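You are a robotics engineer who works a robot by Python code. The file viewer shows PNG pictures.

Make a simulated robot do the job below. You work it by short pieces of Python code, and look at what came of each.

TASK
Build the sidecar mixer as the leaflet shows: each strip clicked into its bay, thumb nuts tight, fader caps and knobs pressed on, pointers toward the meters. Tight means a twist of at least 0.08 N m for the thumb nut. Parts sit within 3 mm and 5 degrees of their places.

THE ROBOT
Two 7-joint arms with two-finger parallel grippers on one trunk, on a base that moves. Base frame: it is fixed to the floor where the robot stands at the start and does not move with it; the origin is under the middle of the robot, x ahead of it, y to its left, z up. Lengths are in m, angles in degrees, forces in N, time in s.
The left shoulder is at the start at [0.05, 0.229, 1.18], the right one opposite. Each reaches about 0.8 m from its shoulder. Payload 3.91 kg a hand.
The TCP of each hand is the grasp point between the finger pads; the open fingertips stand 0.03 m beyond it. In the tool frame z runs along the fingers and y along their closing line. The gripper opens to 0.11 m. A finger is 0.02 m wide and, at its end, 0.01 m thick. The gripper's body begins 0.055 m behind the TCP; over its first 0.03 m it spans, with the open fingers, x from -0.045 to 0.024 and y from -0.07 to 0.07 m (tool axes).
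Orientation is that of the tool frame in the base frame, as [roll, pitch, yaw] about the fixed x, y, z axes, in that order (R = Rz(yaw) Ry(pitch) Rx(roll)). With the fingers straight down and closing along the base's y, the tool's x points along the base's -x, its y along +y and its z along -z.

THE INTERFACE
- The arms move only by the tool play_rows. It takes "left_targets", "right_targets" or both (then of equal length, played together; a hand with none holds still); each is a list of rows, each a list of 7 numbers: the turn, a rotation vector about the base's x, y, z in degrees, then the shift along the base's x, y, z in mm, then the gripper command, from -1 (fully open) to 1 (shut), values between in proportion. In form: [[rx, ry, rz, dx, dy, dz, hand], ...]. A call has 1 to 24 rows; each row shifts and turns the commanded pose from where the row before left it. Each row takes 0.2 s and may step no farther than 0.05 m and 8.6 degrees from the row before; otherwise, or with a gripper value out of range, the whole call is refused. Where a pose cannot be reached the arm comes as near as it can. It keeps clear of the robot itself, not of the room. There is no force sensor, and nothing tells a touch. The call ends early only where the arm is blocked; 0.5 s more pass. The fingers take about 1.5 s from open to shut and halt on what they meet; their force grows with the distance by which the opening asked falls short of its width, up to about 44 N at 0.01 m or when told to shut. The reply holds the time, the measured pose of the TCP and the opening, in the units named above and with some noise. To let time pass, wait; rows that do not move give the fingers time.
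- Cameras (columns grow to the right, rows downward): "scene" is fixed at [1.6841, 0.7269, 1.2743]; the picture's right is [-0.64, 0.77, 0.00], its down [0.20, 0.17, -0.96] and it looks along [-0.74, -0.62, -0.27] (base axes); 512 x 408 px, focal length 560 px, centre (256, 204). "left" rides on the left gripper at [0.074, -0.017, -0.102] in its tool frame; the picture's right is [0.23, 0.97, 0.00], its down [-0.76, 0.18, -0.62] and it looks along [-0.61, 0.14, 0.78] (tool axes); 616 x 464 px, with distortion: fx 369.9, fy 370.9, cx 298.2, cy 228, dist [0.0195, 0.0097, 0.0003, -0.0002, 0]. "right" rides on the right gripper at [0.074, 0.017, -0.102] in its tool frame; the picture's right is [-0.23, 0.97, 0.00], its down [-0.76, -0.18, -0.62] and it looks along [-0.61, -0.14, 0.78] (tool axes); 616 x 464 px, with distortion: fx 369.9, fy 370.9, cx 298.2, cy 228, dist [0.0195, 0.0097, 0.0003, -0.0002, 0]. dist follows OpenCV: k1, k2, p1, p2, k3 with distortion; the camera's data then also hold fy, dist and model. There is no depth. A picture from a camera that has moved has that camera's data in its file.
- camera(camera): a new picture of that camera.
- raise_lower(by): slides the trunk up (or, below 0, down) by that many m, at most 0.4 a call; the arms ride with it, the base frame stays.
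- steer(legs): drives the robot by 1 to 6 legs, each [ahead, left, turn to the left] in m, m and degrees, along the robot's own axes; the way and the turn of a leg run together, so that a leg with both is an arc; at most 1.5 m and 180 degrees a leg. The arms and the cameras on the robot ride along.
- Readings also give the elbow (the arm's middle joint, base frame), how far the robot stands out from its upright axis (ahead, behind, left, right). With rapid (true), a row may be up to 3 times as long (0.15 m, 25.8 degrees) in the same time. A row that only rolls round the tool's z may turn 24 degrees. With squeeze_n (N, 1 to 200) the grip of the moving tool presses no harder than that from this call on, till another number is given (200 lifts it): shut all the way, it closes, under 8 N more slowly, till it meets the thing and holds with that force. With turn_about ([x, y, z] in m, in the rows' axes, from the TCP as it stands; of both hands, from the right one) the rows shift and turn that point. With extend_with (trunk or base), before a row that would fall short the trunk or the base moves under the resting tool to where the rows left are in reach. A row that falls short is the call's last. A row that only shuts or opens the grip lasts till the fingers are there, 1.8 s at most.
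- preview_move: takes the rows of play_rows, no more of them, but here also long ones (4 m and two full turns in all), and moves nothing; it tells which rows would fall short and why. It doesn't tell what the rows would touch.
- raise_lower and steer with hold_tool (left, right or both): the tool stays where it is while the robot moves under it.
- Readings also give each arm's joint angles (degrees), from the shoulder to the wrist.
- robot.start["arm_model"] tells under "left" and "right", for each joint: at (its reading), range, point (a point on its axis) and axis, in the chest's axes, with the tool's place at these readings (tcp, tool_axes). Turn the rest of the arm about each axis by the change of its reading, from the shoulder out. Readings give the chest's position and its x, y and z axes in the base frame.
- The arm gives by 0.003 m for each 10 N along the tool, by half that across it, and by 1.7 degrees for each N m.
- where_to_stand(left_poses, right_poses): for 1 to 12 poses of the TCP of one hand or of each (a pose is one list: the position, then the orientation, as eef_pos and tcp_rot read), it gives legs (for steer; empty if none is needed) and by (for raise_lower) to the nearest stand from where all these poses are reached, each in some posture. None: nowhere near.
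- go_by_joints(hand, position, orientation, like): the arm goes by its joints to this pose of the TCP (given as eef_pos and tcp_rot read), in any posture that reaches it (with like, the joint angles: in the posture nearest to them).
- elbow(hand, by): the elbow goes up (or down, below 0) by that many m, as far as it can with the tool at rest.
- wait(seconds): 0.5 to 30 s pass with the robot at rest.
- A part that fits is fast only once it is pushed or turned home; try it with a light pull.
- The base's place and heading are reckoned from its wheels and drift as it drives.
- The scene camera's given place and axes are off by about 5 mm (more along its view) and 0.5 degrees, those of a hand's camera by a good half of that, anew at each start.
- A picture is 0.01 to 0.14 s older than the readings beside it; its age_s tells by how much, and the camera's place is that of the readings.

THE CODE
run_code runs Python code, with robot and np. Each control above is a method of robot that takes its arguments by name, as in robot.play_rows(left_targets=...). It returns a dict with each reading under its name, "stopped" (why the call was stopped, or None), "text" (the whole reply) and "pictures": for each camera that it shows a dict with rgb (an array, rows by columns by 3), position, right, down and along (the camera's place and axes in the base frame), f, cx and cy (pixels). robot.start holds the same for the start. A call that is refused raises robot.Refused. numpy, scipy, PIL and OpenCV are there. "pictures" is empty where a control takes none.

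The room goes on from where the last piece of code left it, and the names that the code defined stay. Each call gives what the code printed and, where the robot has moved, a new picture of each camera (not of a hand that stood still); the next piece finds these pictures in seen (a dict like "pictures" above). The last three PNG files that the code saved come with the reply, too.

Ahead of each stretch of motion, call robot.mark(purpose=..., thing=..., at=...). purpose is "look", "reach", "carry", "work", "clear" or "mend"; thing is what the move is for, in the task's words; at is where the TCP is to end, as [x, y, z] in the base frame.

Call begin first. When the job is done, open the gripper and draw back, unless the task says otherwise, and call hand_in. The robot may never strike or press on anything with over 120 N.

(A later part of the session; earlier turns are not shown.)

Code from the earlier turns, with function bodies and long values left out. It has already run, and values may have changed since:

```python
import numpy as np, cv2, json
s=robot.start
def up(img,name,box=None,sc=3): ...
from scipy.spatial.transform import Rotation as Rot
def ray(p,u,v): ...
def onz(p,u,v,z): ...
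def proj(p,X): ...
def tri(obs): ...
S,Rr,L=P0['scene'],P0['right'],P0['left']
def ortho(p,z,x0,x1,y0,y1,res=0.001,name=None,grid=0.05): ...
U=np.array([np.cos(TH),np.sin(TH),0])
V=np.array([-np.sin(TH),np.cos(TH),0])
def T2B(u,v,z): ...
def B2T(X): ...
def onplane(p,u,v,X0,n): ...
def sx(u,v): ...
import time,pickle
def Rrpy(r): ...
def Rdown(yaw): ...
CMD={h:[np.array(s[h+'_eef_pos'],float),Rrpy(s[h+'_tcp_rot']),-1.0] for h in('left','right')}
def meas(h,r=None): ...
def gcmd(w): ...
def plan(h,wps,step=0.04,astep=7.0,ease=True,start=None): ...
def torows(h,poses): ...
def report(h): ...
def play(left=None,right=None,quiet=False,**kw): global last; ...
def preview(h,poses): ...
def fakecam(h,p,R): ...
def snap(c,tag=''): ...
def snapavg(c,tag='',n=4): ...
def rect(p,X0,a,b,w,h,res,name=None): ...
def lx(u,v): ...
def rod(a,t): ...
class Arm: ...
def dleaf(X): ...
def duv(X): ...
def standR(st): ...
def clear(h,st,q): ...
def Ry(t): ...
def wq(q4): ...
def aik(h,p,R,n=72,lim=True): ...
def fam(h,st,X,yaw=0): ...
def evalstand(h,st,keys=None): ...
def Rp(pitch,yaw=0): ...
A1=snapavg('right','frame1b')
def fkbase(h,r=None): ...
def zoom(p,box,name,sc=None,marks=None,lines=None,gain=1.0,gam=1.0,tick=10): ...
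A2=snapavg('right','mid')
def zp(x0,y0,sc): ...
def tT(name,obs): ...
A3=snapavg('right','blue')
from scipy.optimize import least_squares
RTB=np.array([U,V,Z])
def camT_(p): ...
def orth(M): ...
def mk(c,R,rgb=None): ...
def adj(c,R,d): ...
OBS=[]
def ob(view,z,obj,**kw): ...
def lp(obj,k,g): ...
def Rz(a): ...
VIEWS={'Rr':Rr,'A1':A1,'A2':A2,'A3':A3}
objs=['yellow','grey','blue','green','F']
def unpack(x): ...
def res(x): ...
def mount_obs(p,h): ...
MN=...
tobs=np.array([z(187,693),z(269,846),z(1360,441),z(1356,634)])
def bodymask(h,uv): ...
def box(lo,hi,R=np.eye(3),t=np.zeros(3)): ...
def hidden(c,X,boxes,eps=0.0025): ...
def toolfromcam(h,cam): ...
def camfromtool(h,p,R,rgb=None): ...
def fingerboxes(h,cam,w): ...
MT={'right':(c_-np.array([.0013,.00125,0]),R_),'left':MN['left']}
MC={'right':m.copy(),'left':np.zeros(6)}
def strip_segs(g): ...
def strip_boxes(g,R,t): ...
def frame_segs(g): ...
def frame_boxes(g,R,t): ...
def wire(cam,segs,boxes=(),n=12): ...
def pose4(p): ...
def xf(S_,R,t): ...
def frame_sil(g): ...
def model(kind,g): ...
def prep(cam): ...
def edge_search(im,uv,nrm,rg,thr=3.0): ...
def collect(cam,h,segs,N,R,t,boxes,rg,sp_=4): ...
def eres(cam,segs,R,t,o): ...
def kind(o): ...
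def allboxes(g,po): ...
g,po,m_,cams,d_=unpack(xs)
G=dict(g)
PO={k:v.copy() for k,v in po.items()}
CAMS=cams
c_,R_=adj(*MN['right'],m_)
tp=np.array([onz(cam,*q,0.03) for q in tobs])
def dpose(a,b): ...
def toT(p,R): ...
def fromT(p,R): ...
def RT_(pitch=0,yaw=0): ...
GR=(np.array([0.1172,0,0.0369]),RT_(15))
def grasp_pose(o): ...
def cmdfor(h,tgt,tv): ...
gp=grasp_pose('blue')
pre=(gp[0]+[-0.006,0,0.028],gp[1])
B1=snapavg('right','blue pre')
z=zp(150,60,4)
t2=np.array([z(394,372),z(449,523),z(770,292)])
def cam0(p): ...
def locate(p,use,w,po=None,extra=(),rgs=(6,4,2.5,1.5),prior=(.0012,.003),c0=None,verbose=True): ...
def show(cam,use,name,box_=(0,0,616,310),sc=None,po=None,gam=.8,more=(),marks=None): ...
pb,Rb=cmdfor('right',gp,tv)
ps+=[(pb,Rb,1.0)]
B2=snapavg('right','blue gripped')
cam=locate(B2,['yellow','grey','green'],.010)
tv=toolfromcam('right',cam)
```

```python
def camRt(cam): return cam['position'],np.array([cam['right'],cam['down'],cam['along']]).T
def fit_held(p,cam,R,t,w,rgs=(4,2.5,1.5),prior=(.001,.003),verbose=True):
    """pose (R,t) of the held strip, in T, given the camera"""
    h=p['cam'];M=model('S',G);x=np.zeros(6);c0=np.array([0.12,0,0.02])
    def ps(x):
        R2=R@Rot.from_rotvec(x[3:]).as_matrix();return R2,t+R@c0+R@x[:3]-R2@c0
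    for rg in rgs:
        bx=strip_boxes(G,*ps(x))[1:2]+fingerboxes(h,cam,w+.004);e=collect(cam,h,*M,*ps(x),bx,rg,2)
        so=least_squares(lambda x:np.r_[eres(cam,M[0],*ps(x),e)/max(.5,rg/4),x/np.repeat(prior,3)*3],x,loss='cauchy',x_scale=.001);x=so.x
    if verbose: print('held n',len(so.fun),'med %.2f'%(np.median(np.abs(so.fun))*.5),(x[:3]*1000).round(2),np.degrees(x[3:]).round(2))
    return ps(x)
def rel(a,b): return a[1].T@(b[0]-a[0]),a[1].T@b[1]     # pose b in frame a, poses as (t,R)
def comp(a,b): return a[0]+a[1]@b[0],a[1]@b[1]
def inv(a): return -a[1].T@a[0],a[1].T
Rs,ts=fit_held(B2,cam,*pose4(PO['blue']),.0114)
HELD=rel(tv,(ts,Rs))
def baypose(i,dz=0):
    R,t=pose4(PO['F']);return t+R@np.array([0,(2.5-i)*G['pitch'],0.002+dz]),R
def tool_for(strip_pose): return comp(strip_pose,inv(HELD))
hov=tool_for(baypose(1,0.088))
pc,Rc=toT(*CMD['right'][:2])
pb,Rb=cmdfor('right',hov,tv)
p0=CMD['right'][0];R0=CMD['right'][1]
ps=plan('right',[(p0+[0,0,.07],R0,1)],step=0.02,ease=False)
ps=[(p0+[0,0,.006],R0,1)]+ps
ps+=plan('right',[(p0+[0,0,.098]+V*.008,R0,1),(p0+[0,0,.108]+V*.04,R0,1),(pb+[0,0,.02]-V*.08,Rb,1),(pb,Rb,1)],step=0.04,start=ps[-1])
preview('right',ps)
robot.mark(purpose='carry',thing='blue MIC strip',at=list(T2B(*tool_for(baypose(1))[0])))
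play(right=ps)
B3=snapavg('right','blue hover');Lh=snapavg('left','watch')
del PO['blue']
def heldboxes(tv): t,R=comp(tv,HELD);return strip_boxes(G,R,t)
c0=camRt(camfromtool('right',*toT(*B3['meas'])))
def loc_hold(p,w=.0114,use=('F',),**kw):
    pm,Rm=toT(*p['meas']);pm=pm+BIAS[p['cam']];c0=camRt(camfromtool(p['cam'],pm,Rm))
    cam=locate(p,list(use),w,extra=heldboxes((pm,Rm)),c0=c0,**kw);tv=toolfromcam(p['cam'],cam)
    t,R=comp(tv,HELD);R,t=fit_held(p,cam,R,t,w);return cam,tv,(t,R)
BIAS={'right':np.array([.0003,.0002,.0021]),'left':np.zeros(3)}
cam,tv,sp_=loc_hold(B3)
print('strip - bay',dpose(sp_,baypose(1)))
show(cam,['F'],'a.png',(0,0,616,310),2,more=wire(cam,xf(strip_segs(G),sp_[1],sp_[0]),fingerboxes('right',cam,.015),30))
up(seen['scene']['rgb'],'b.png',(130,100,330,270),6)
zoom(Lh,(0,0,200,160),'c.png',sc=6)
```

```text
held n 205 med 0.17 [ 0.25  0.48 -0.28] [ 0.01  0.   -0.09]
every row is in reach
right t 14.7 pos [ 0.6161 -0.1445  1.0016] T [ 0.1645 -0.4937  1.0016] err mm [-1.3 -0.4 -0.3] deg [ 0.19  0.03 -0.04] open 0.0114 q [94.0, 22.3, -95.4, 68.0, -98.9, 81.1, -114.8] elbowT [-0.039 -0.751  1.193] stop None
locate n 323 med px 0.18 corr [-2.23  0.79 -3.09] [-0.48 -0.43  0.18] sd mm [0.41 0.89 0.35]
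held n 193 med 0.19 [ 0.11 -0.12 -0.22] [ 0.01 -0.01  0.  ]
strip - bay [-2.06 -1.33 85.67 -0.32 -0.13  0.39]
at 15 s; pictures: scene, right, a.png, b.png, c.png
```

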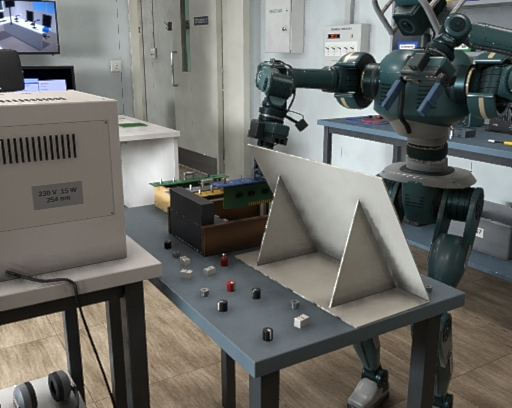

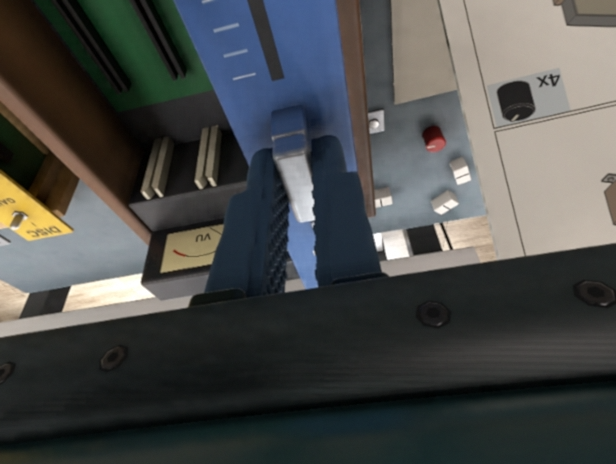

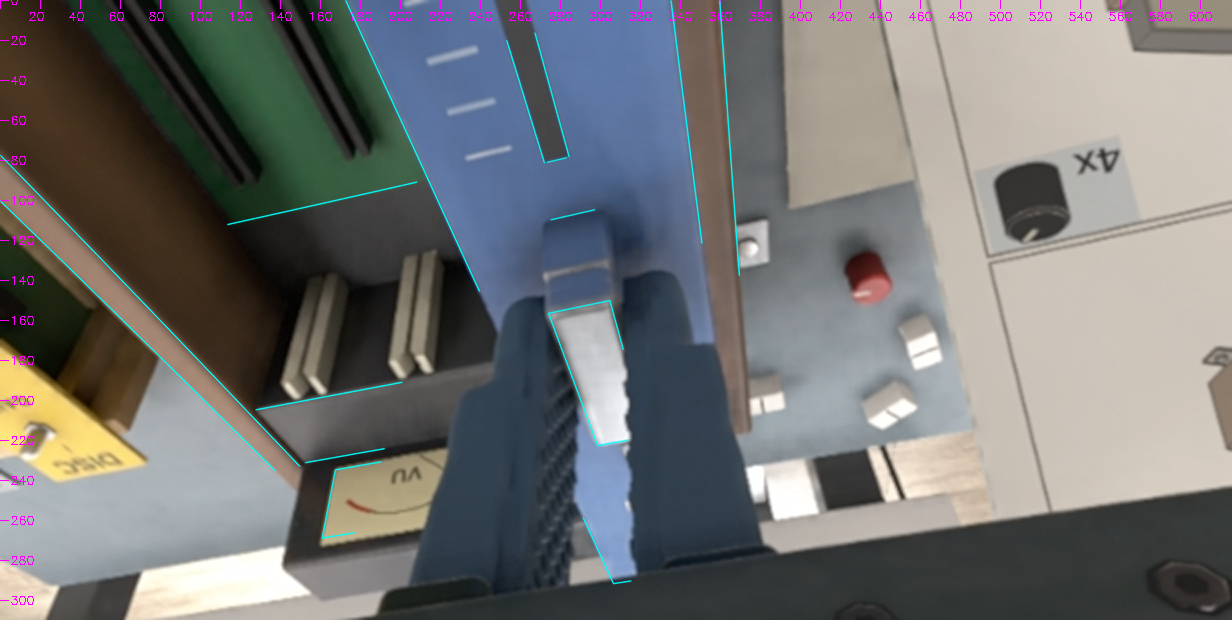

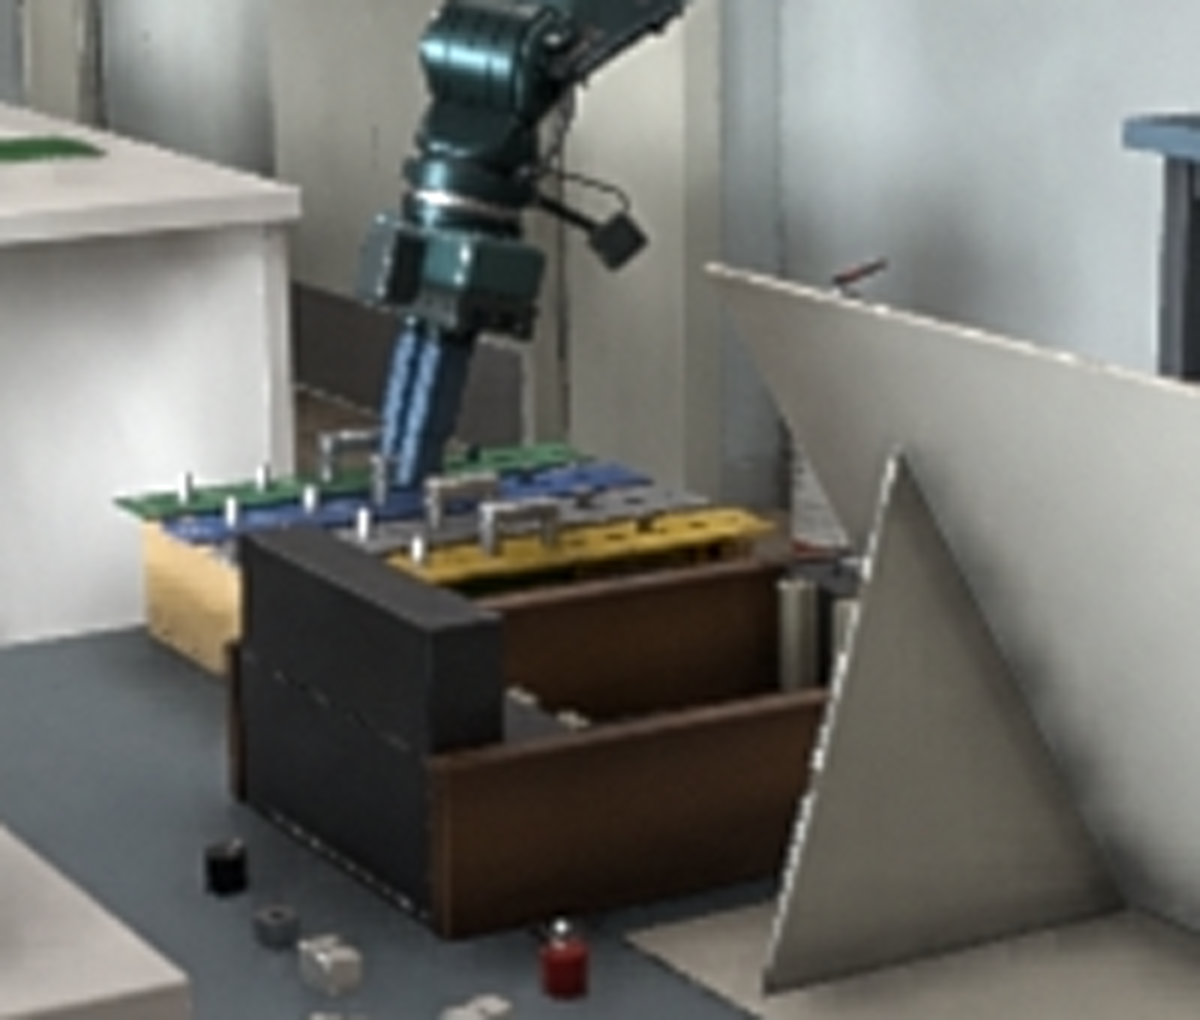

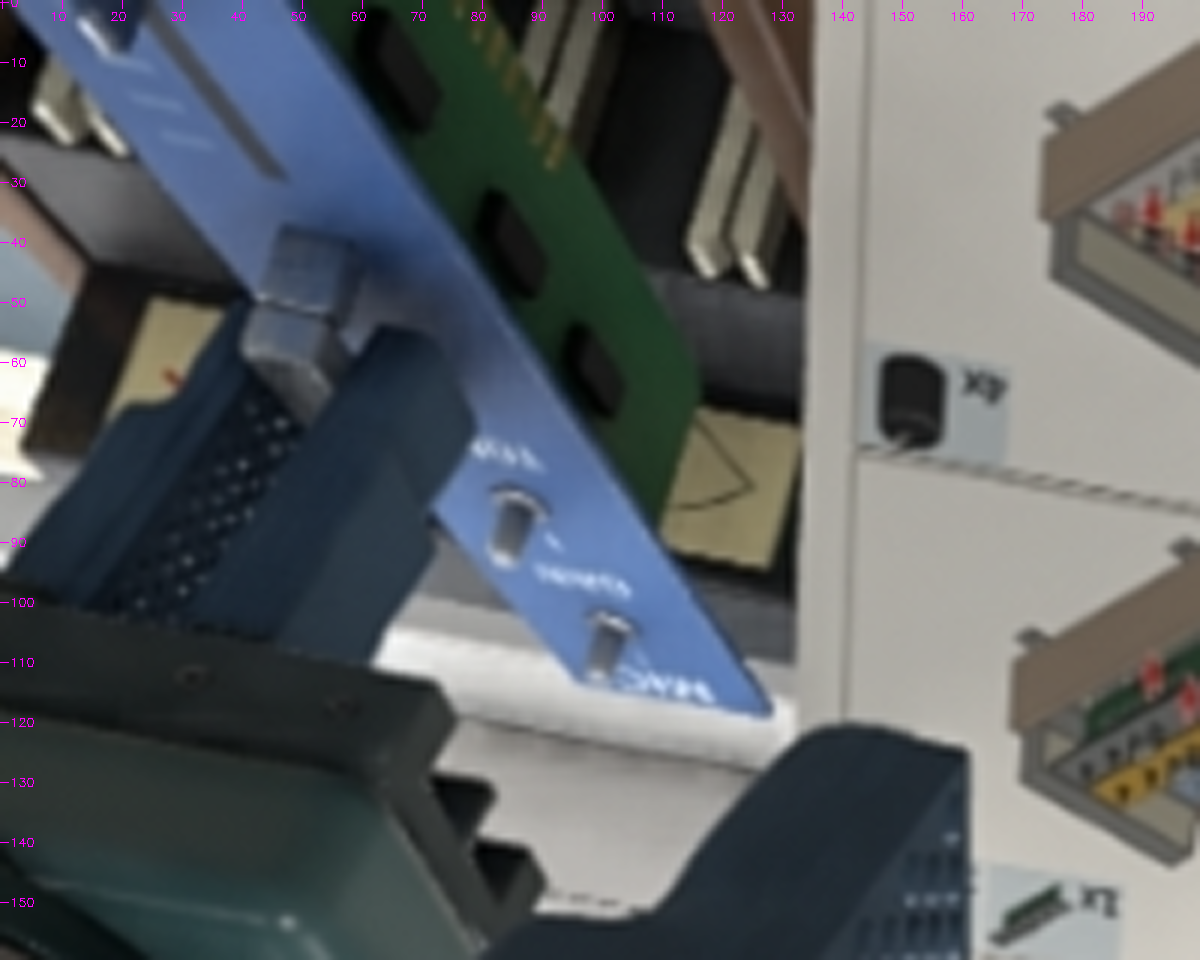

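```python
def silwire(cam,o='F'):
    S_,N=frame_sil(G);R,t=pose4(PO['F']);S_=xf(S_,R,t);k=[i for i in range(len(S_)) if ((N[i,0]@R.T)@(cam['position']-S_[i].mean(0)))*((N[i,1]@R.T)@(cam['position']-S_[i].mean(0)))<0]
    return [(l,(255,255,0)) for l in wire(cam,S_[k],cam.get('bx',()))]
R,t=pose4(PO['F']);mk_=proj(cam,[t+R@np.array(lp('F',k,G)) for k in('gfR4','gfL4','gfR3','gfL3','gb4','gb3','r1R','r2R')])
show(cam,['F'],'a.png',(100,110,260,290),6,more=silwire(cam),marks=mk_,gam=.6)
show(cam,['F'],'b.png',(40,0,220,120),7,more=silwire(cam),gam=.6)
show(cam,['F'],'c.png',(320,0,420,230),5,more=silwire(cam),gam=.7)
```

```text
at 15 s; pictures: a.png, b.png, c.png
```

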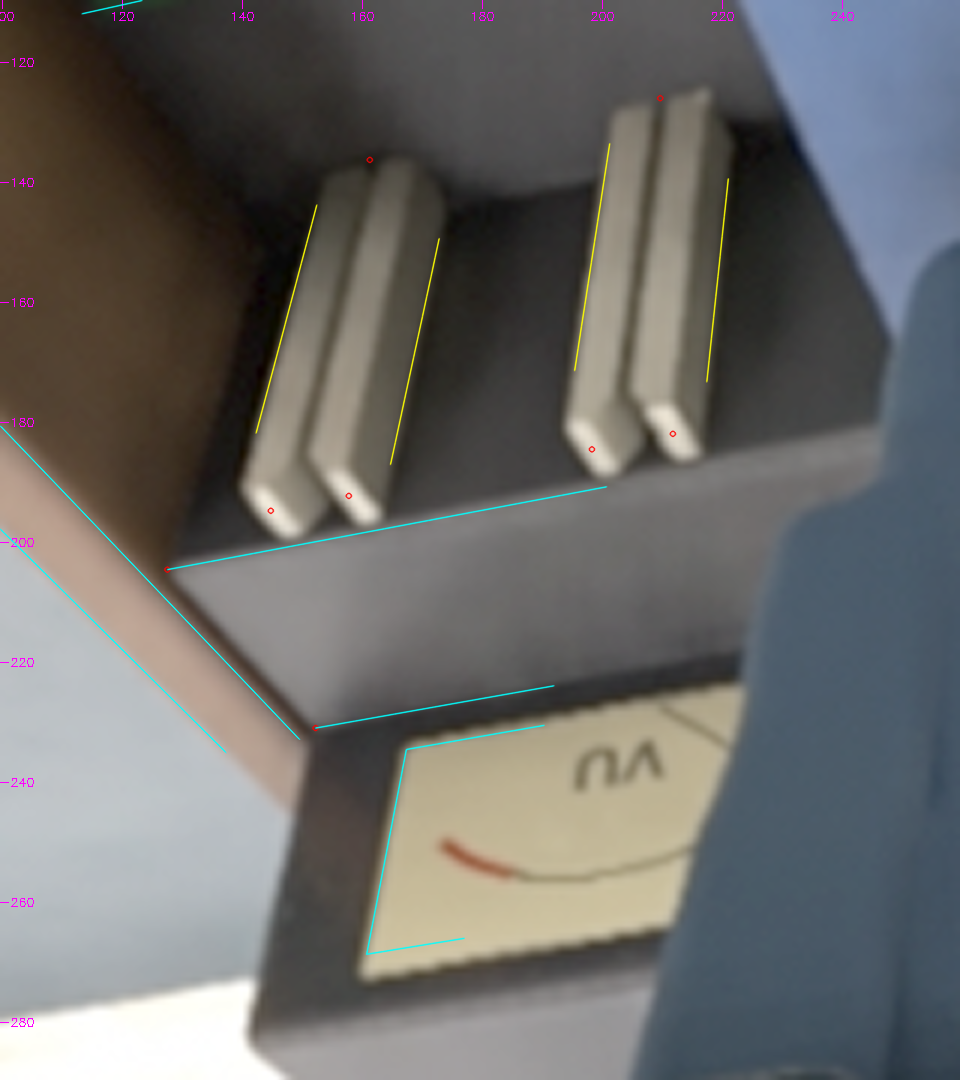

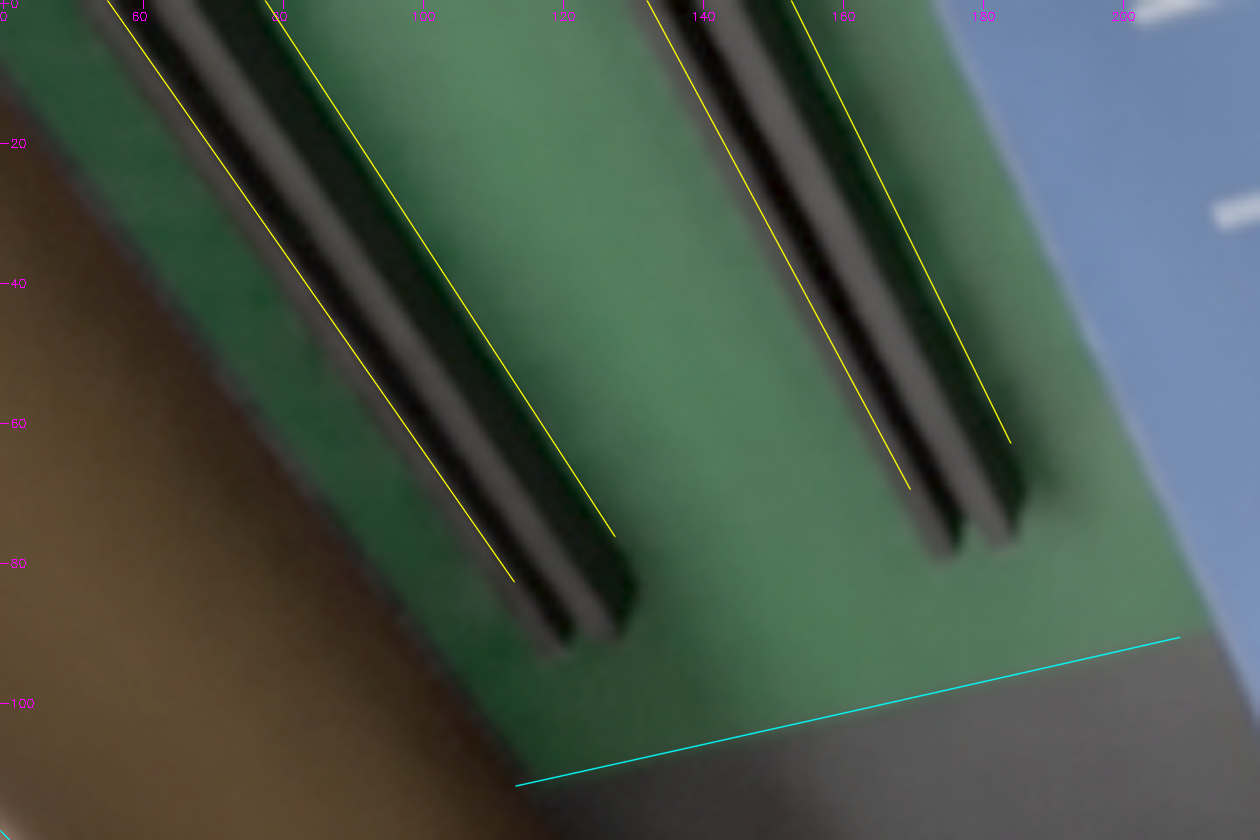

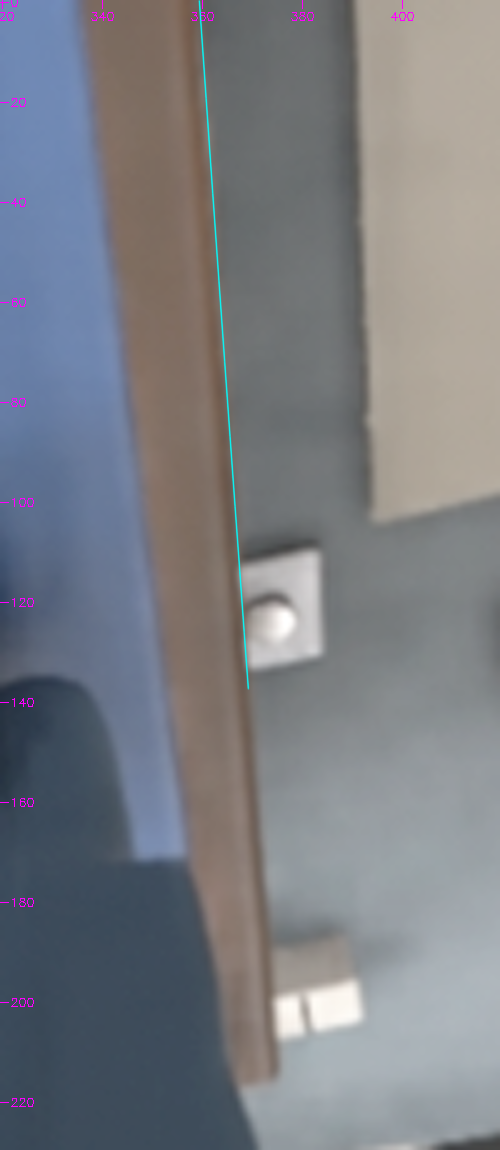

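```python
def frame_segs(g):
    S_=[];W=g['W']
    S_+=[((g['r0'],-W,0),(g['r0'],W,0)),((g['r1'],-W,0),(g['r1'],W,0)),((g['r2'],-W,0),(g['r2'],W,0)),((g['r2'],-W,g['bt']),(g['r2'],W,g['bt']))]
    for i in range(4):
        y=(1.5-i)*g['pitch'];a,b=y-g['lw'],y+g['lw']
        S_+=[((g['l0'],a,0),(g['l0'],b,0)),((g['l1'],a,0),(g['l1'],b,0)),((g['l0'],a,0),(g['l1'],a,0)),((g['l0'],b,0),(g['l1'],b,0))]
        S_+=[((g['k0']+.004,y+sg*g['ks'],g['kz']),(g['k1']-.008,y+sg*g['ks'],g['kz'])) for sg in(1,-1)]
    for sg in(1,-1):
        x=g['vx'];S_+=[((x,sg*g['vo'],g[k]),(x,sg*g['vi'],g[k])) for k in('vz','vt')]+[((x,sg*g[k],g['vz']),(x,sg*g[k],g['vt'])) for k in('vo','vi')]
    S_+=[((g[k],-W,g['bz']),(g[k],W,g['bz'])) for k in('b0','b1')]
    return np.array(S_,float)
def frame_sil(g):
    S_=[];N=[]
    for sg in(1,-1):
        for i in range(4):
            y=(1.5-i)*g['pitch'];yy=y+sg*g['gw']
            S_+=[((g['gbx'],yy,-.058),(g['gbx'],yy,-.012)),((g['r1'],yy,-.058),(g['r1'],yy,-.012))];N+=[((0,sg,0),(-1,0,0)),((0,sg,0),(1,0,0))]
        ch=.0015
        S_+=[((g['c0']+.004,sg*g['co'],g['cz']-ch),(.29,sg*g['co'],g['cz']-ch)),((g['c0']+.004,sg*(g['co']-ch),g['cz']),(.29,sg*(g['co']-ch),g['cz']))];N+=[((0,sg,0),(0,sg,1)),((0,sg,1),(0,0,1))]
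        S_+=[((g['r2'],sg*g['W'],.012),(g['r2'],sg*g['W'],g['bt']))];N+=[((0,sg,0),(-1,0,0))]
    return np.array(S_,float),np.array(N,float)
def frame_boxes(g,R,t):
    W=g['W'];return [box([g['c0'],W+.001,-.07],[.3,g['co']-.0016,g['cz']-.0016],R,t),box([g['c0'],-g['co']+.0016,-.07],[.3,-W-.001,g['cz']-.0016],R,t),box([-.032,-W,-.07],[g['r0']-.0003,W,-.0003],R,t),box([g['r1']+.0003,-W,-.07],[.3,W,-.0003],R,t),box([g['r2']+.0005,-W+.0005,0],[.29,W-.0005,g['bt']-.0005],R,t)]+[box([-.003,(1.5-i)*g['pitch']-.003,0],[.003,(1.5-i)*g['pitch']+.003,.014],R,t) for i in range(4)]+[box([g['r0'],(1.5-i)*g['pitch']-.008,-.07],[g['g0']+.001,(1.5-i)*g['pitch']+.008,-.002],R,t) for i in range(4)]
def lp(obj,k,g):
    sg=1 if 'L' in k else -1
    if obj!='F':
        return {'hole':(0,0,0),'n':(g['xn'],sg*g['w'],0),'f':(g['xf'],sg*g['w'],0),'s0':(g['s0'],0,0),'s1':(g['s1'],0,0),'hn':(g['h0'],sg*g['hw'],g['hz']),'hf':(g['h1'],sg*g['hw'],g['hz']),'tone':(g['t1'],0,g['tz']),'gain':(g['t2'],0,g['tz']),'lev':(g['lv'],0,g['lz'])}[k.rstrip('LR')]
    if k[0] in 'rv':
        return {'r0':(g['r0'],sg*g['W'],0),'r1':(g['r1'],sg*g['W'],0),'r2':(g['r2'],sg*g['W'],0),'vo':(g['vx'],sg*g['vo'],g['vz']),'vi':(g['vx'],sg*g['vi'],g['vz']),'vt':(g['vx'],sg*g['vo'],g['vt']),'rt':(g['r2'],sg*g['W'],g['bt'])}[k[:2]]
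    y=(2.5-int(k[-1]))*g['pitch']
    return {'st':(0,y,g['sz']),'ln':(g['l0'],y+sg*g['lw'],0),'lf':(g['l1'],y+sg*g['lw'],0),'gn':(g['g0'],y+sg*g['gy'],g['gz']),'gf':(g['g1'],y+sg*g['gy'],g['gz']),'gb':(g['gbx'],y,g['gbz'])}[k[:2]]
G.update(ks=.0012,kz=-.056,vx=G['r2'],vt=.045,bt=.052,cz=.003,co=.1065)
ob('B3',zp(100,110,6),'F',gfR4=(274,512),gfL4=(354,497),gfR3=(595,447),gfL3=(671,432),gb4=(372,164),gb3=(660,101),r1R=(165,566),r2R=(313,730),voR=(404,744),vtR=(360,978),rtR=(247,1044))
ob('B1',zp(150,60,4),'blue',tone=(688,589),fR=(640,808));ob('B1',zp(150,60,4),'grey',tone=(1162,501));ob('B1',zp(150,60,4),'green',fL=(542,820))
Rr['meas']=meas('right',s);L['meas']=meas('left',s);Rr['cam']='right';L['cam']='left'
PO['blue']=po['blue'].copy()
FING={'right':[(q,(sx_*1.,sy,.11)) for q,(sx_,sy) in zip(tobs,[(1,-1),(-1,-1),(1,1),(-1,1)])]+[(t2[0],(1.,-1,.0341)),(t2[2],(1.,1,.0341))],'left':[]}
def BA(views,free_objs,free_g=True,rgs=(2.5,1.8,1.5),sp_=6,nfev=10,sdp=.0007,sdr=.0022):
    """views: name->(picture, opening, objects fitted, extra boxes, poses override)"""
    gk=list(G) if free_g else [];hands=sorted({v[0]['cam'] for v in views.values()});nv=len(views)
    xg=np.array([G[k] for k in gk]);x=np.r_[xg,np.concatenate([PO[o] for o in free_objs]+[np.zeros(0)]),np.zeros(10*len(hands)+6*nv)]
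    MT0={h:MT[h] for h in hands};B0={h:BIAS[h].copy() for h in hands}
    def un(x):
        g=dict(G);g.update(zip(gk,x));n=len(gk);po=dict(PO)
        for o in free_objs: po[o]=x[n:n+4];n+=4
        mt={};bi={};gap={};pri=[(x[:len(gk)]-xg)/.005]
        for h in hands:
            mt[h]=adj(*MT0[h],x[n:n+6]);bi[h]=B0[h]+x[n+6:n+9];gap[h]=GAP[h]+x[n+9]
            pri+=[(mt[h][0]-MN[h][0])/.004,Rot.from_matrix(mt[h][1]@MN[h][1].T).as_rotvec()/.006,bi[h]/BSD[h],[gap[h]/.003]];n+=10
        cams={};tools={}
        for k,v in views.items():
            p=v[0];h=p['cam'];pm,Rm=toT(*p['meas']);dl=x[n:n+6];n+=6;pri.append(dl/np.repeat([sdp,sdr],3))
            tools[k]=(pm+bi[h]+dl[:3],Rot.from_rotvec(dl[3:]).as_matrix()@Rm)
            cams[k]=mk(*comp(tools[k],mt[h]),p['rgb'])
        return g,po,mt,bi,gap,cams,tools,np.concatenate(pri)
    sms={k:prep(dict(rgb=v[0]['rgb'])) for k,v in views.items()}
    PT={k:[q for q in OBS if q[0]==k] for k in views}
    for rg in rgs:
        g,po,mt,bi,gap,cams,tools,pri=un(x);EO={}
        for k,v in views.items():
            h=v[0]['cam'];MT[h]=mt[h];cam=dict(cams[k],sm=sms[k]);bx=allboxes(g,{o:po[o] for o in set(v[2])|{'F'}})+fingerboxes(h,cam,v[1]+.004)+list(v[3])
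            if rg>0:
                for o in v[2]: EO[k,o]=collect(cam,h,*model(kind(o),g),*pose4(po[o]),bx,rg,sp_)
        def f(x):
            g,po,mt,bi,gap,cams,tools,pri=un(x);M={k:model(k,g)[0] for k in 'FS'};r=[pri]
            for k,o in PT.items():
                if o: r.append((proj(cams[k],[po[q[1]][:3]+Rz(po[q[1]][3])@np.array(lp(q[1],q[2],g)) for q in o])-np.array([q[3] for q in o])).ravel()/.45)
            for h in hands:
                if FING[h]: r.append((proj(mk(*mt[h]),[(a*.0097,b*(w/2+gap[h]),TIPZ) for q,(a,b,w) in FING[h]])-np.array([q for q,_ in FING[h]])).ravel()/.5)
            r=np.concatenate(r);e=np.concatenate([eres(cams[k],M[kind(o)],*pose4(po[o]),e_)/.6 for (k,o),e_ in EO.items()]+[np.zeros(0)])
            npri=len(pri);rob=lambda e:np.sign(e)*np.sqrt(np.log1p(e*e))
            return np.r_[r[:npri],rob(r[npri:]/2)*2,rob(e)]
        so=least_squares(f,x,x_scale=.003,max_nfev=nfev);x=so.x
    g,po,mt,bi,gap,cams,tools,pri=un(x)
    for h in hands: MT[h]=mt[h];BIAS[h]=bi[h];GAP[h]=gap[h];print(h,'mount',((mt[h][0]-MN[h][0])*1000).round(2),np.degrees(Rot.from_matrix(mt[h][1]@MN[h][1].T).as_rotvec()).round(2),'bias',(bi[h]*1000).round(2),'gap',gap[h])
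    G.update(g);PO.update({o:po[o].copy() for o in free_objs})
    for o in free_objs: print(o,PO[o][:3],np.degrees(PO[o][3]).round(2))
    for k,v in views.items(): v[0]['fit']=dict(cams[k],cam=v[0]['cam']);pm,Rm=toT(*v[0]['meas']);print(k,dpose(tools[k],(pm+bi[v[0]['cam']],Rm)))
    return cams,tools
GAP={'right':.001,'left':.001};BSD={'right':.001,'left':.003};TIPZ=.0295
hb=heldboxes(tv)
VW={'Rr':(Rr,.11,objs,[]),'A1':(A1,.11,objs,[]),'A2':(A2,.11,objs,[]),'A3':(A3,.11,objs,[]),'B1':(B1,.034,objs[:4],[]),'B2':(B2,.0114,['yellow','grey','green'],strip_boxes(G,*pose4(PO['blue']))),'B3':(B3,.0114,['F','yellow','grey'],hb)}
t0=time.time();cams,tools=BA(VW,objs,rgs=(0,2.5,1.5));print(time.time()-t0)
print({k:round(float(v)*1000,1) for k,v in G.items()})
cam=cams['B3'];cam['bx']=hb+allboxes(G,{'F':PO['F']})+fingerboxes('right',cam,.015)
R,t=pose4(PO['F']);mk_=proj(cam,[t+R@np.array(lp('F',k,G)) for k in('gfR4','gfL4','gfR3','gfL3','gb4','gb3','r1R','r2R')])
show(cam,['F','yellow'],'a.png',(0,0,400,290),4,more=silwire(cam),marks=mk_,gam=.6)
```

```text
right mount [-4.78 -0.74  3.41] [ 0.33 -0.04  0.09] bias [-0.   -0.03  0.  ] gap 0.0010837557836295458
yellow [ 0.0364 -0.737   0.8742] -1.17
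grey [ 0.0351 -0.7988  0.8744] -1.15
blue [ 0.034  -0.8608  0.8742] -1.12
green [ 0.033  -0.9229  0.874 ] -1.1
F [ 0.0506 -0.5601  0.8714] -1.14
Rr [ 0.1  -0.37 -0.34 -0.1   0.06 -0.01]
A1 [ 0.52 -0.49 -0.   -0.02  0.17  0.01]
A2 [-0.23  0.85 -0.78 -0.07 -0.03 -0.03]
A3 [ 0.48 -0.04  0.44 -0.2  -0.03  0.06]
B1 [-0.06  0.54  0.01 -0.24 -0.07 -0.03]
B2 [-0.09 -1.32 -0.11  0.62 -0.16 -0.03]
B3 [-0.72  0.82  0.79  0.    0.03 -0.07]
49.07898163795471
{'xn': -10.9, 'xf': 249.6, 'w': 22.4, 's0': 19.0, 's1': 91.1, 'h0': 103.0, 'h1': 140.1, 'hw': 5.2, 'hz': 24.0, 't1': 173.6, 't2': 216.5, 'tz': 14.1, 'lv': 52.6, 'lz': 11.8, 'pitch': 46.1, 'sz': 13.7, 'l0': -30.8, 'l1': -15.4, 'lw': 21.8, 'r0': 14.2, 'r1': 221.5, 'r2': 260.2, 'W': 93.1, 'g0': 24.9, 'gy': 5.7, 'gz': -2.4, 'g1': 217.1, 'gbx': 212.4, 'gbz': -67.0, 'vo': 76.3, 'vi': 6.6, 'vz': 7.8, 'sw': 2.2, 'hp': 102.3, 'hr': 3.5, 'vt': 47.3, 'c0': -32.6, 'cz': 3.7, 'ci': 95.1, 'co': 107.1, 'bz': -63.7, 'b0': 52.0, 'b1': 177.1, 'kw': 5.4, 'k0': 70.0, 'k1': 159.8, 'kz': -54.9, 'gw': 7.2, 'ks': 1.8, 'vx': 258.9, 'bt': 53.3}
at 15 s; pictures: a.png
```

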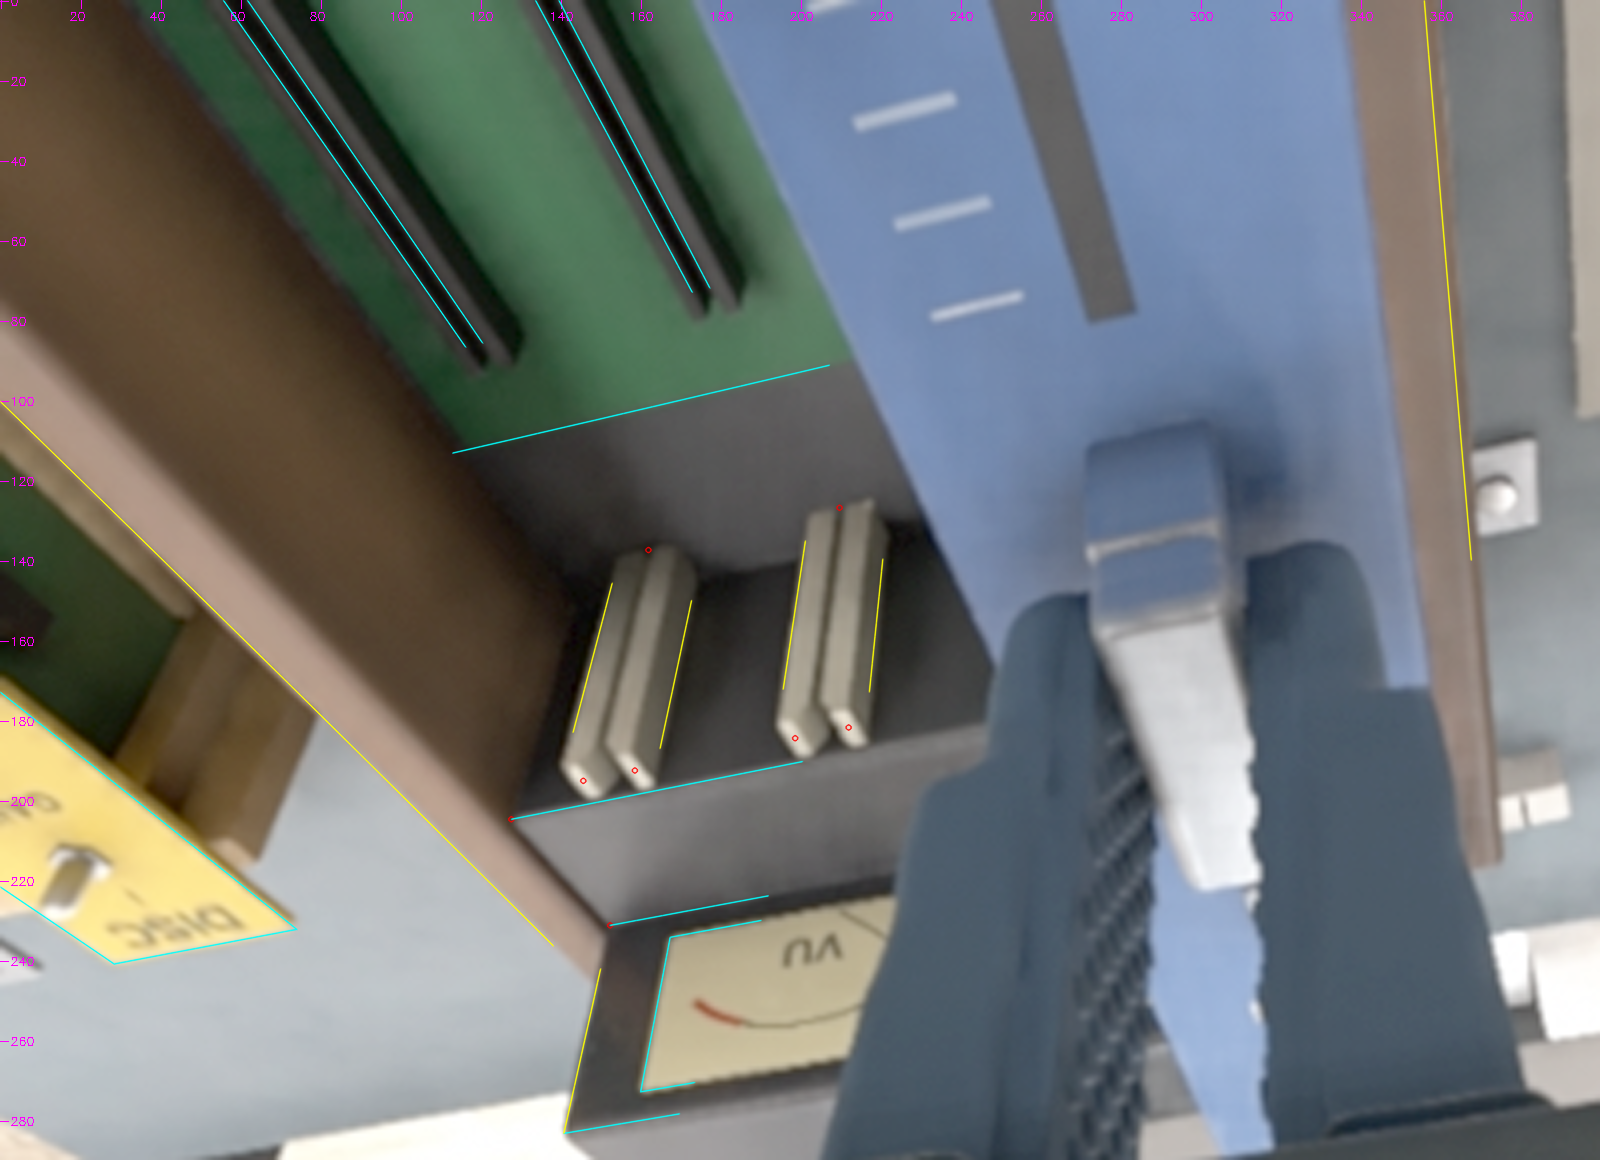

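```python
def model(kind,g):
    if kind=='F':
        a=frame_segs(g);b,N=frame_sil(g);k=np.abs(b[:,0,1])<0.1
        k|=(np.abs(N[:,0,2])>0)   # of the cheeks, only the top edge seen from inside
        return np.vstack([a,b[k]]),np.vstack([np.zeros((len(a),2,3)),N[k]])
    a=strip_segs(g);N=np.zeros((len(a),2,3))
    N[0]=((0,1,-.25),(0,0,1));N[1]=((0,-1,-.25),(0,0,1));N[2]=((-1,0,-.45),(0,0,1))
    return a,N
def tool0(p): pm,Rm=toT(*p['meas']);return pm+BIAS[p['cam']],Rm
def loc(p,use,w,extra=(),prior=(.0007,.0022),**kw):
    t0=tool0(p);c0=camRt(camfromtool(p['cam'],*t0))
    cam=locate(p,list(use),w,extra=extra,c0=c0,prior=prior,**kw);tv=toolfromcam(p['cam'],cam)
    if kw.get('verbose',True): print('  vis-meas',dpose(tv,t0))
    return cam,tv
cam,tv=loc(B2,['yellow','grey','green'],.0114,rgs=(4,2.5,1.5))
Rs,ts=fit_held(B2,cam,*pose4(PO['blue']),.0114);HELD=rel(tv,(ts,Rs));print('in hand',HELD[0]*1000,dpose(inv(HELD),GR))
PO_blue=PO.pop('blue')
def loc_hold(p,use=('F',),w=.0114,**kw):
    cam,tv=loc(p,use,w,extra=heldboxes(tool0(p)),**kw)
    t,R=comp(tv,HELD);R,t=fit_held(p,cam,R,t,w);return cam,tv,(t,R)
for use in(['F'],['F','yellow']):
    cam,tv,sp_=loc_hold(B3,use,rgs=(4,2.5,1.5));print('strip - bay',dpose(sp_,baypose(1)),'far end',(rel(baypose(1),sp_)[0]+rel(baypose(1),sp_)[1]@[.22,0,0]-[.22,0,0])*1000)
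```

```text
locate n 325 med px 0.24 corr [-0.93  0.07 -1.26] [-0.3  -0.34 -0.08] sd mm [0.14 0.2  0.06]
  vis-meas [-0.5  -0.48 -0.61 -0.3  -0.34 -0.08]
held n 204 med 0.15 [ 0.19  0.52 -0.21] [-0.03 -0.41 -0.01]
in hand [120.5634   0.2204   7.8965] [-2.88  0.22  2.21 -0.07 -0.14  0.19]
locate n 286 med px 0.10 corr [-0.6   0.7   0.52] [-0.01  0.01 -0.04] sd mm [0.42 0.26 0.44]
  vis-meas [-0.63  0.63  0.51 -0.01  0.01 -0.04]
held n 188 med 0.16 [ 0.06 -0.12 -0.16] [ 0.01 -0.02 -0.01]
strip - bay [-2.3  -0.5  89.26  0.26 -0.08  0.26] far end [-2.2885  0.438  89.5487]
locate n 305 med px 0.10 corr [-0.56  0.58  0.53] [ 0.02  0.01 -0.04] sd mm [0.33 0.26 0.4 ]
  vis-meas [-0.58  0.54  0.51  0.02  0.01 -0.04]
held n 188 med 0.16 [ 0.06 -0.12 -0.16] [ 0.01 -0.02 -0.01]
strip - bay [-2.25 -0.57 89.27  0.29 -0.08  0.25] far end [-2.2453  0.3566 89.5501]
at 15 s; pictures: none, as the robot has not moved
```

```python
HELD=rel(tv,sp_)
pb,Rb=cmdfor('right',tool_for(baypose(1,0.06)),tv)
play(right=plan('right',[(pb,Rb,1)],step=0.012))
def check(i,tag,use=('F',),left=True):
    global cam,tv,sp_,Bx,Lx
    Bx=snapavg('right',tag);cam,tv,sp_=loc_hold(Bx,use,rgs=(4,2.5,1.5));r_=rel(baypose(i),sp_)
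    print('hole vs stud',(r_[0]*1000).round(2),'far end',((r_[0]+r_[1]@[.22,0,0]-[.22,0,0])*1000).round(2),'rot',np.degrees(Rot.from_matrix(r_[1]).as_rotvec()).round(2))
    show(cam,use,'a.png',(0,0,616,310),2,more=wire(cam,xf(strip_segs(G),sp_[1],sp_[0]),fingerboxes('right',cam,.015),30)+silwire(cam))
    if left: Lx=snapavg('left','watch');zoom(Lx,(20,0,160,110),'c.png',sc=8,gam=.7)
check(1,'blue mouth')
```

```text
right t 15.9 pos [ 0.621  -0.1454  0.973 ] T [ 0.1694 -0.493   0.973 ] err mm [ 1.3 -0.8  0.5] deg [-0.05 -0.07  0.18] open 0.0114 q [91.4, 21.4, -96.5, 66.2, -100.4, 78.6, -115.0] elbowT [-0.04  -0.748  1.178] stop None
locate n 310 med px 0.10 corr [-1.34  0.81  0.85] [-0.05  0.01 -0.08] sd mm [0.55 0.3  0.58]
  vis-meas [-1.38  0.61  0.84 -0.05  0.01 -0.08]
held n 186 med 0.14 [-0.08  0.01  0.11] [ 0.04 -0.01  0.  ]
hole vs stud [ 1.88 -0.04 60.9 ] far end [ 1.88  0.67 61.6 ] rot [-0.22 -0.18  0.18]
at 16 s; pictures: scene, right, a.png, c.png
```

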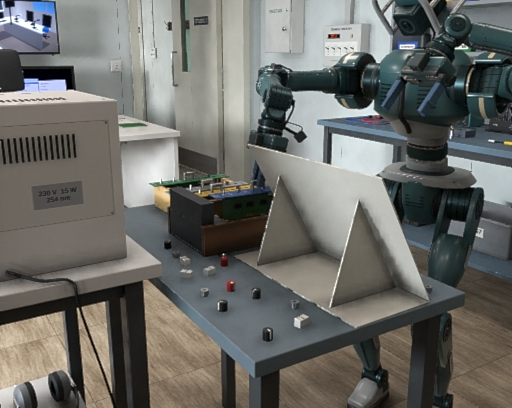

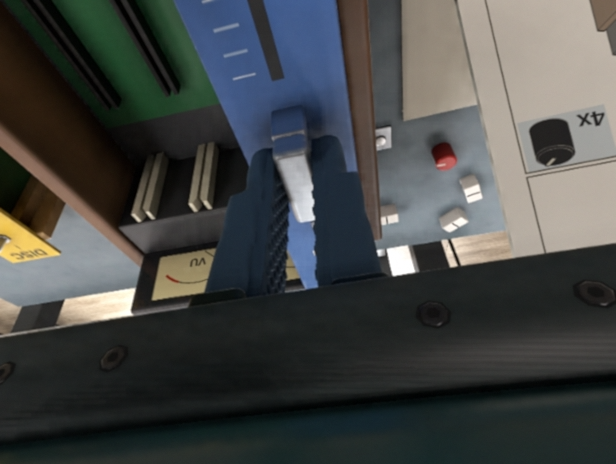

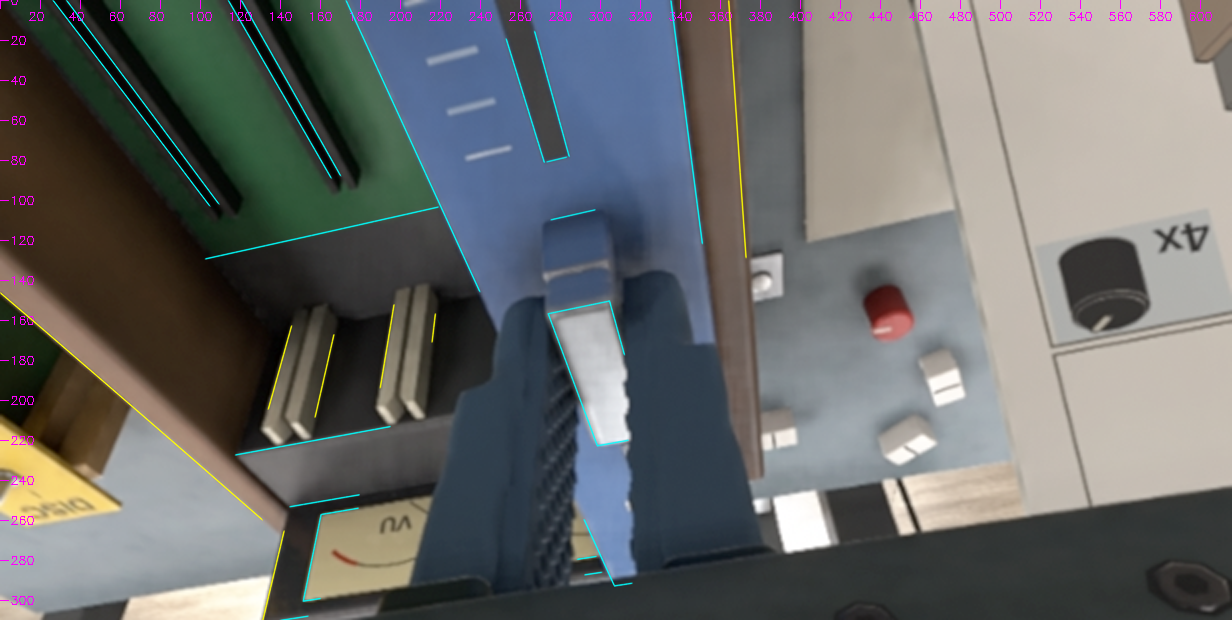

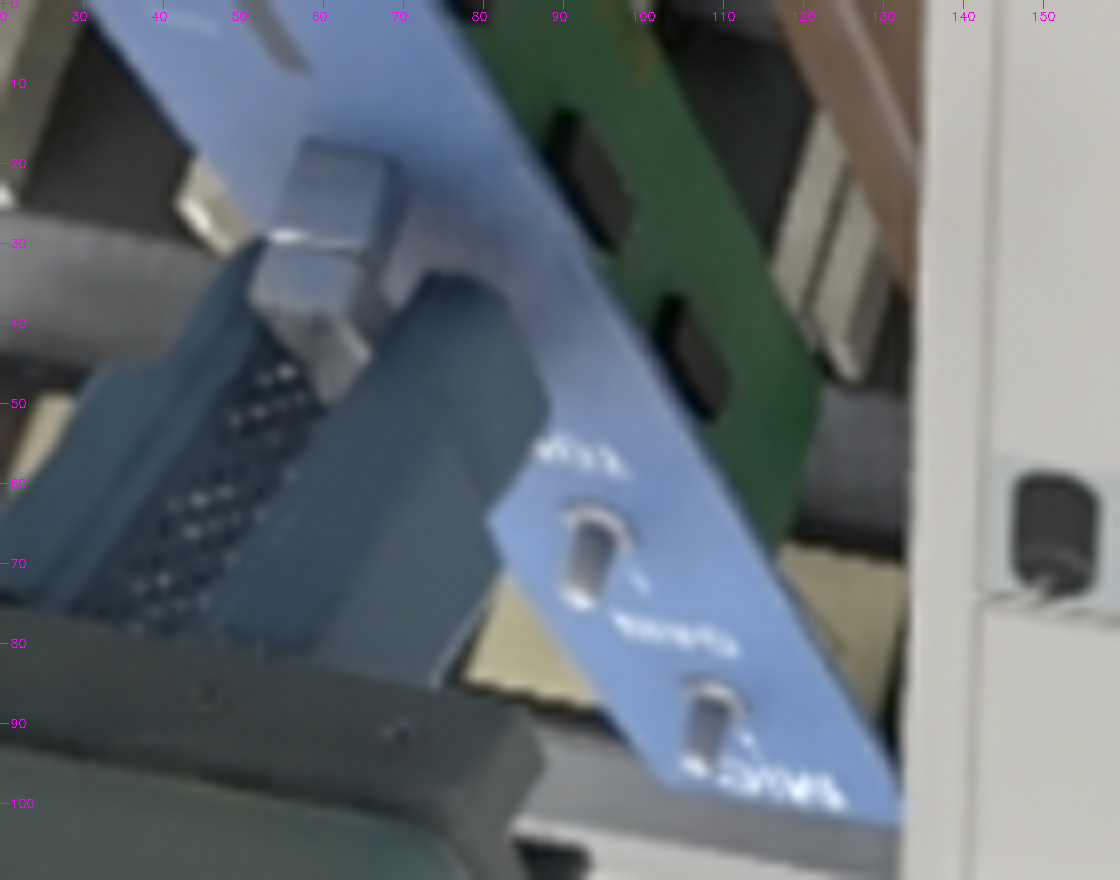

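```python
pb,Rb=cmdfor('right',tool_for(baypose(1,0.058)),tv)
pb=pb+U*0.0003;Rb=Rot.from_rotvec(0.6*(Rb*CMD['right'][1].inv()).as_rotvec())*CMD['right'][1]
ps=[(pb,Rb,1)];ps+=plan('right',[(pb-[0,0,.04],Rb,1)],step=0.008,start=ps[0])
play(right=ps)
check(1,'blue low')
```

```text
right t 17.7 pos [ 0.6093 -0.1391  0.9508] T [ 0.1564 -0.4906  0.9508] err mm [-8.8  5.4 21.5] deg [-0.07  0.04  0.12] open 0.0115 q [89.0, 21.3, -97.3, 67.3, -101.7, 76.7, -113.0] elbowT [-0.037 -0.746  1.167] stop None
locate n 294 med px 0.10 corr [-1.3   0.53  0.96] [ 0.08 -0.05 -0.09] sd mm [0.29 0.31 0.36]
  vis-meas [-1.26  0.49  1.02  0.08 -0.05 -0.09]
held n 176 med 0.21 [ 2.01 -0.69 -2.24] [-0.02 -0.   -1.  ]
hole vs stud [-9.09  3.93 36.81] far end [-9.13  0.08 36.95] rot [-0.06 -0.04 -1.  ]
at 18 s; pictures: scene, right, left, a.png, c.png
```

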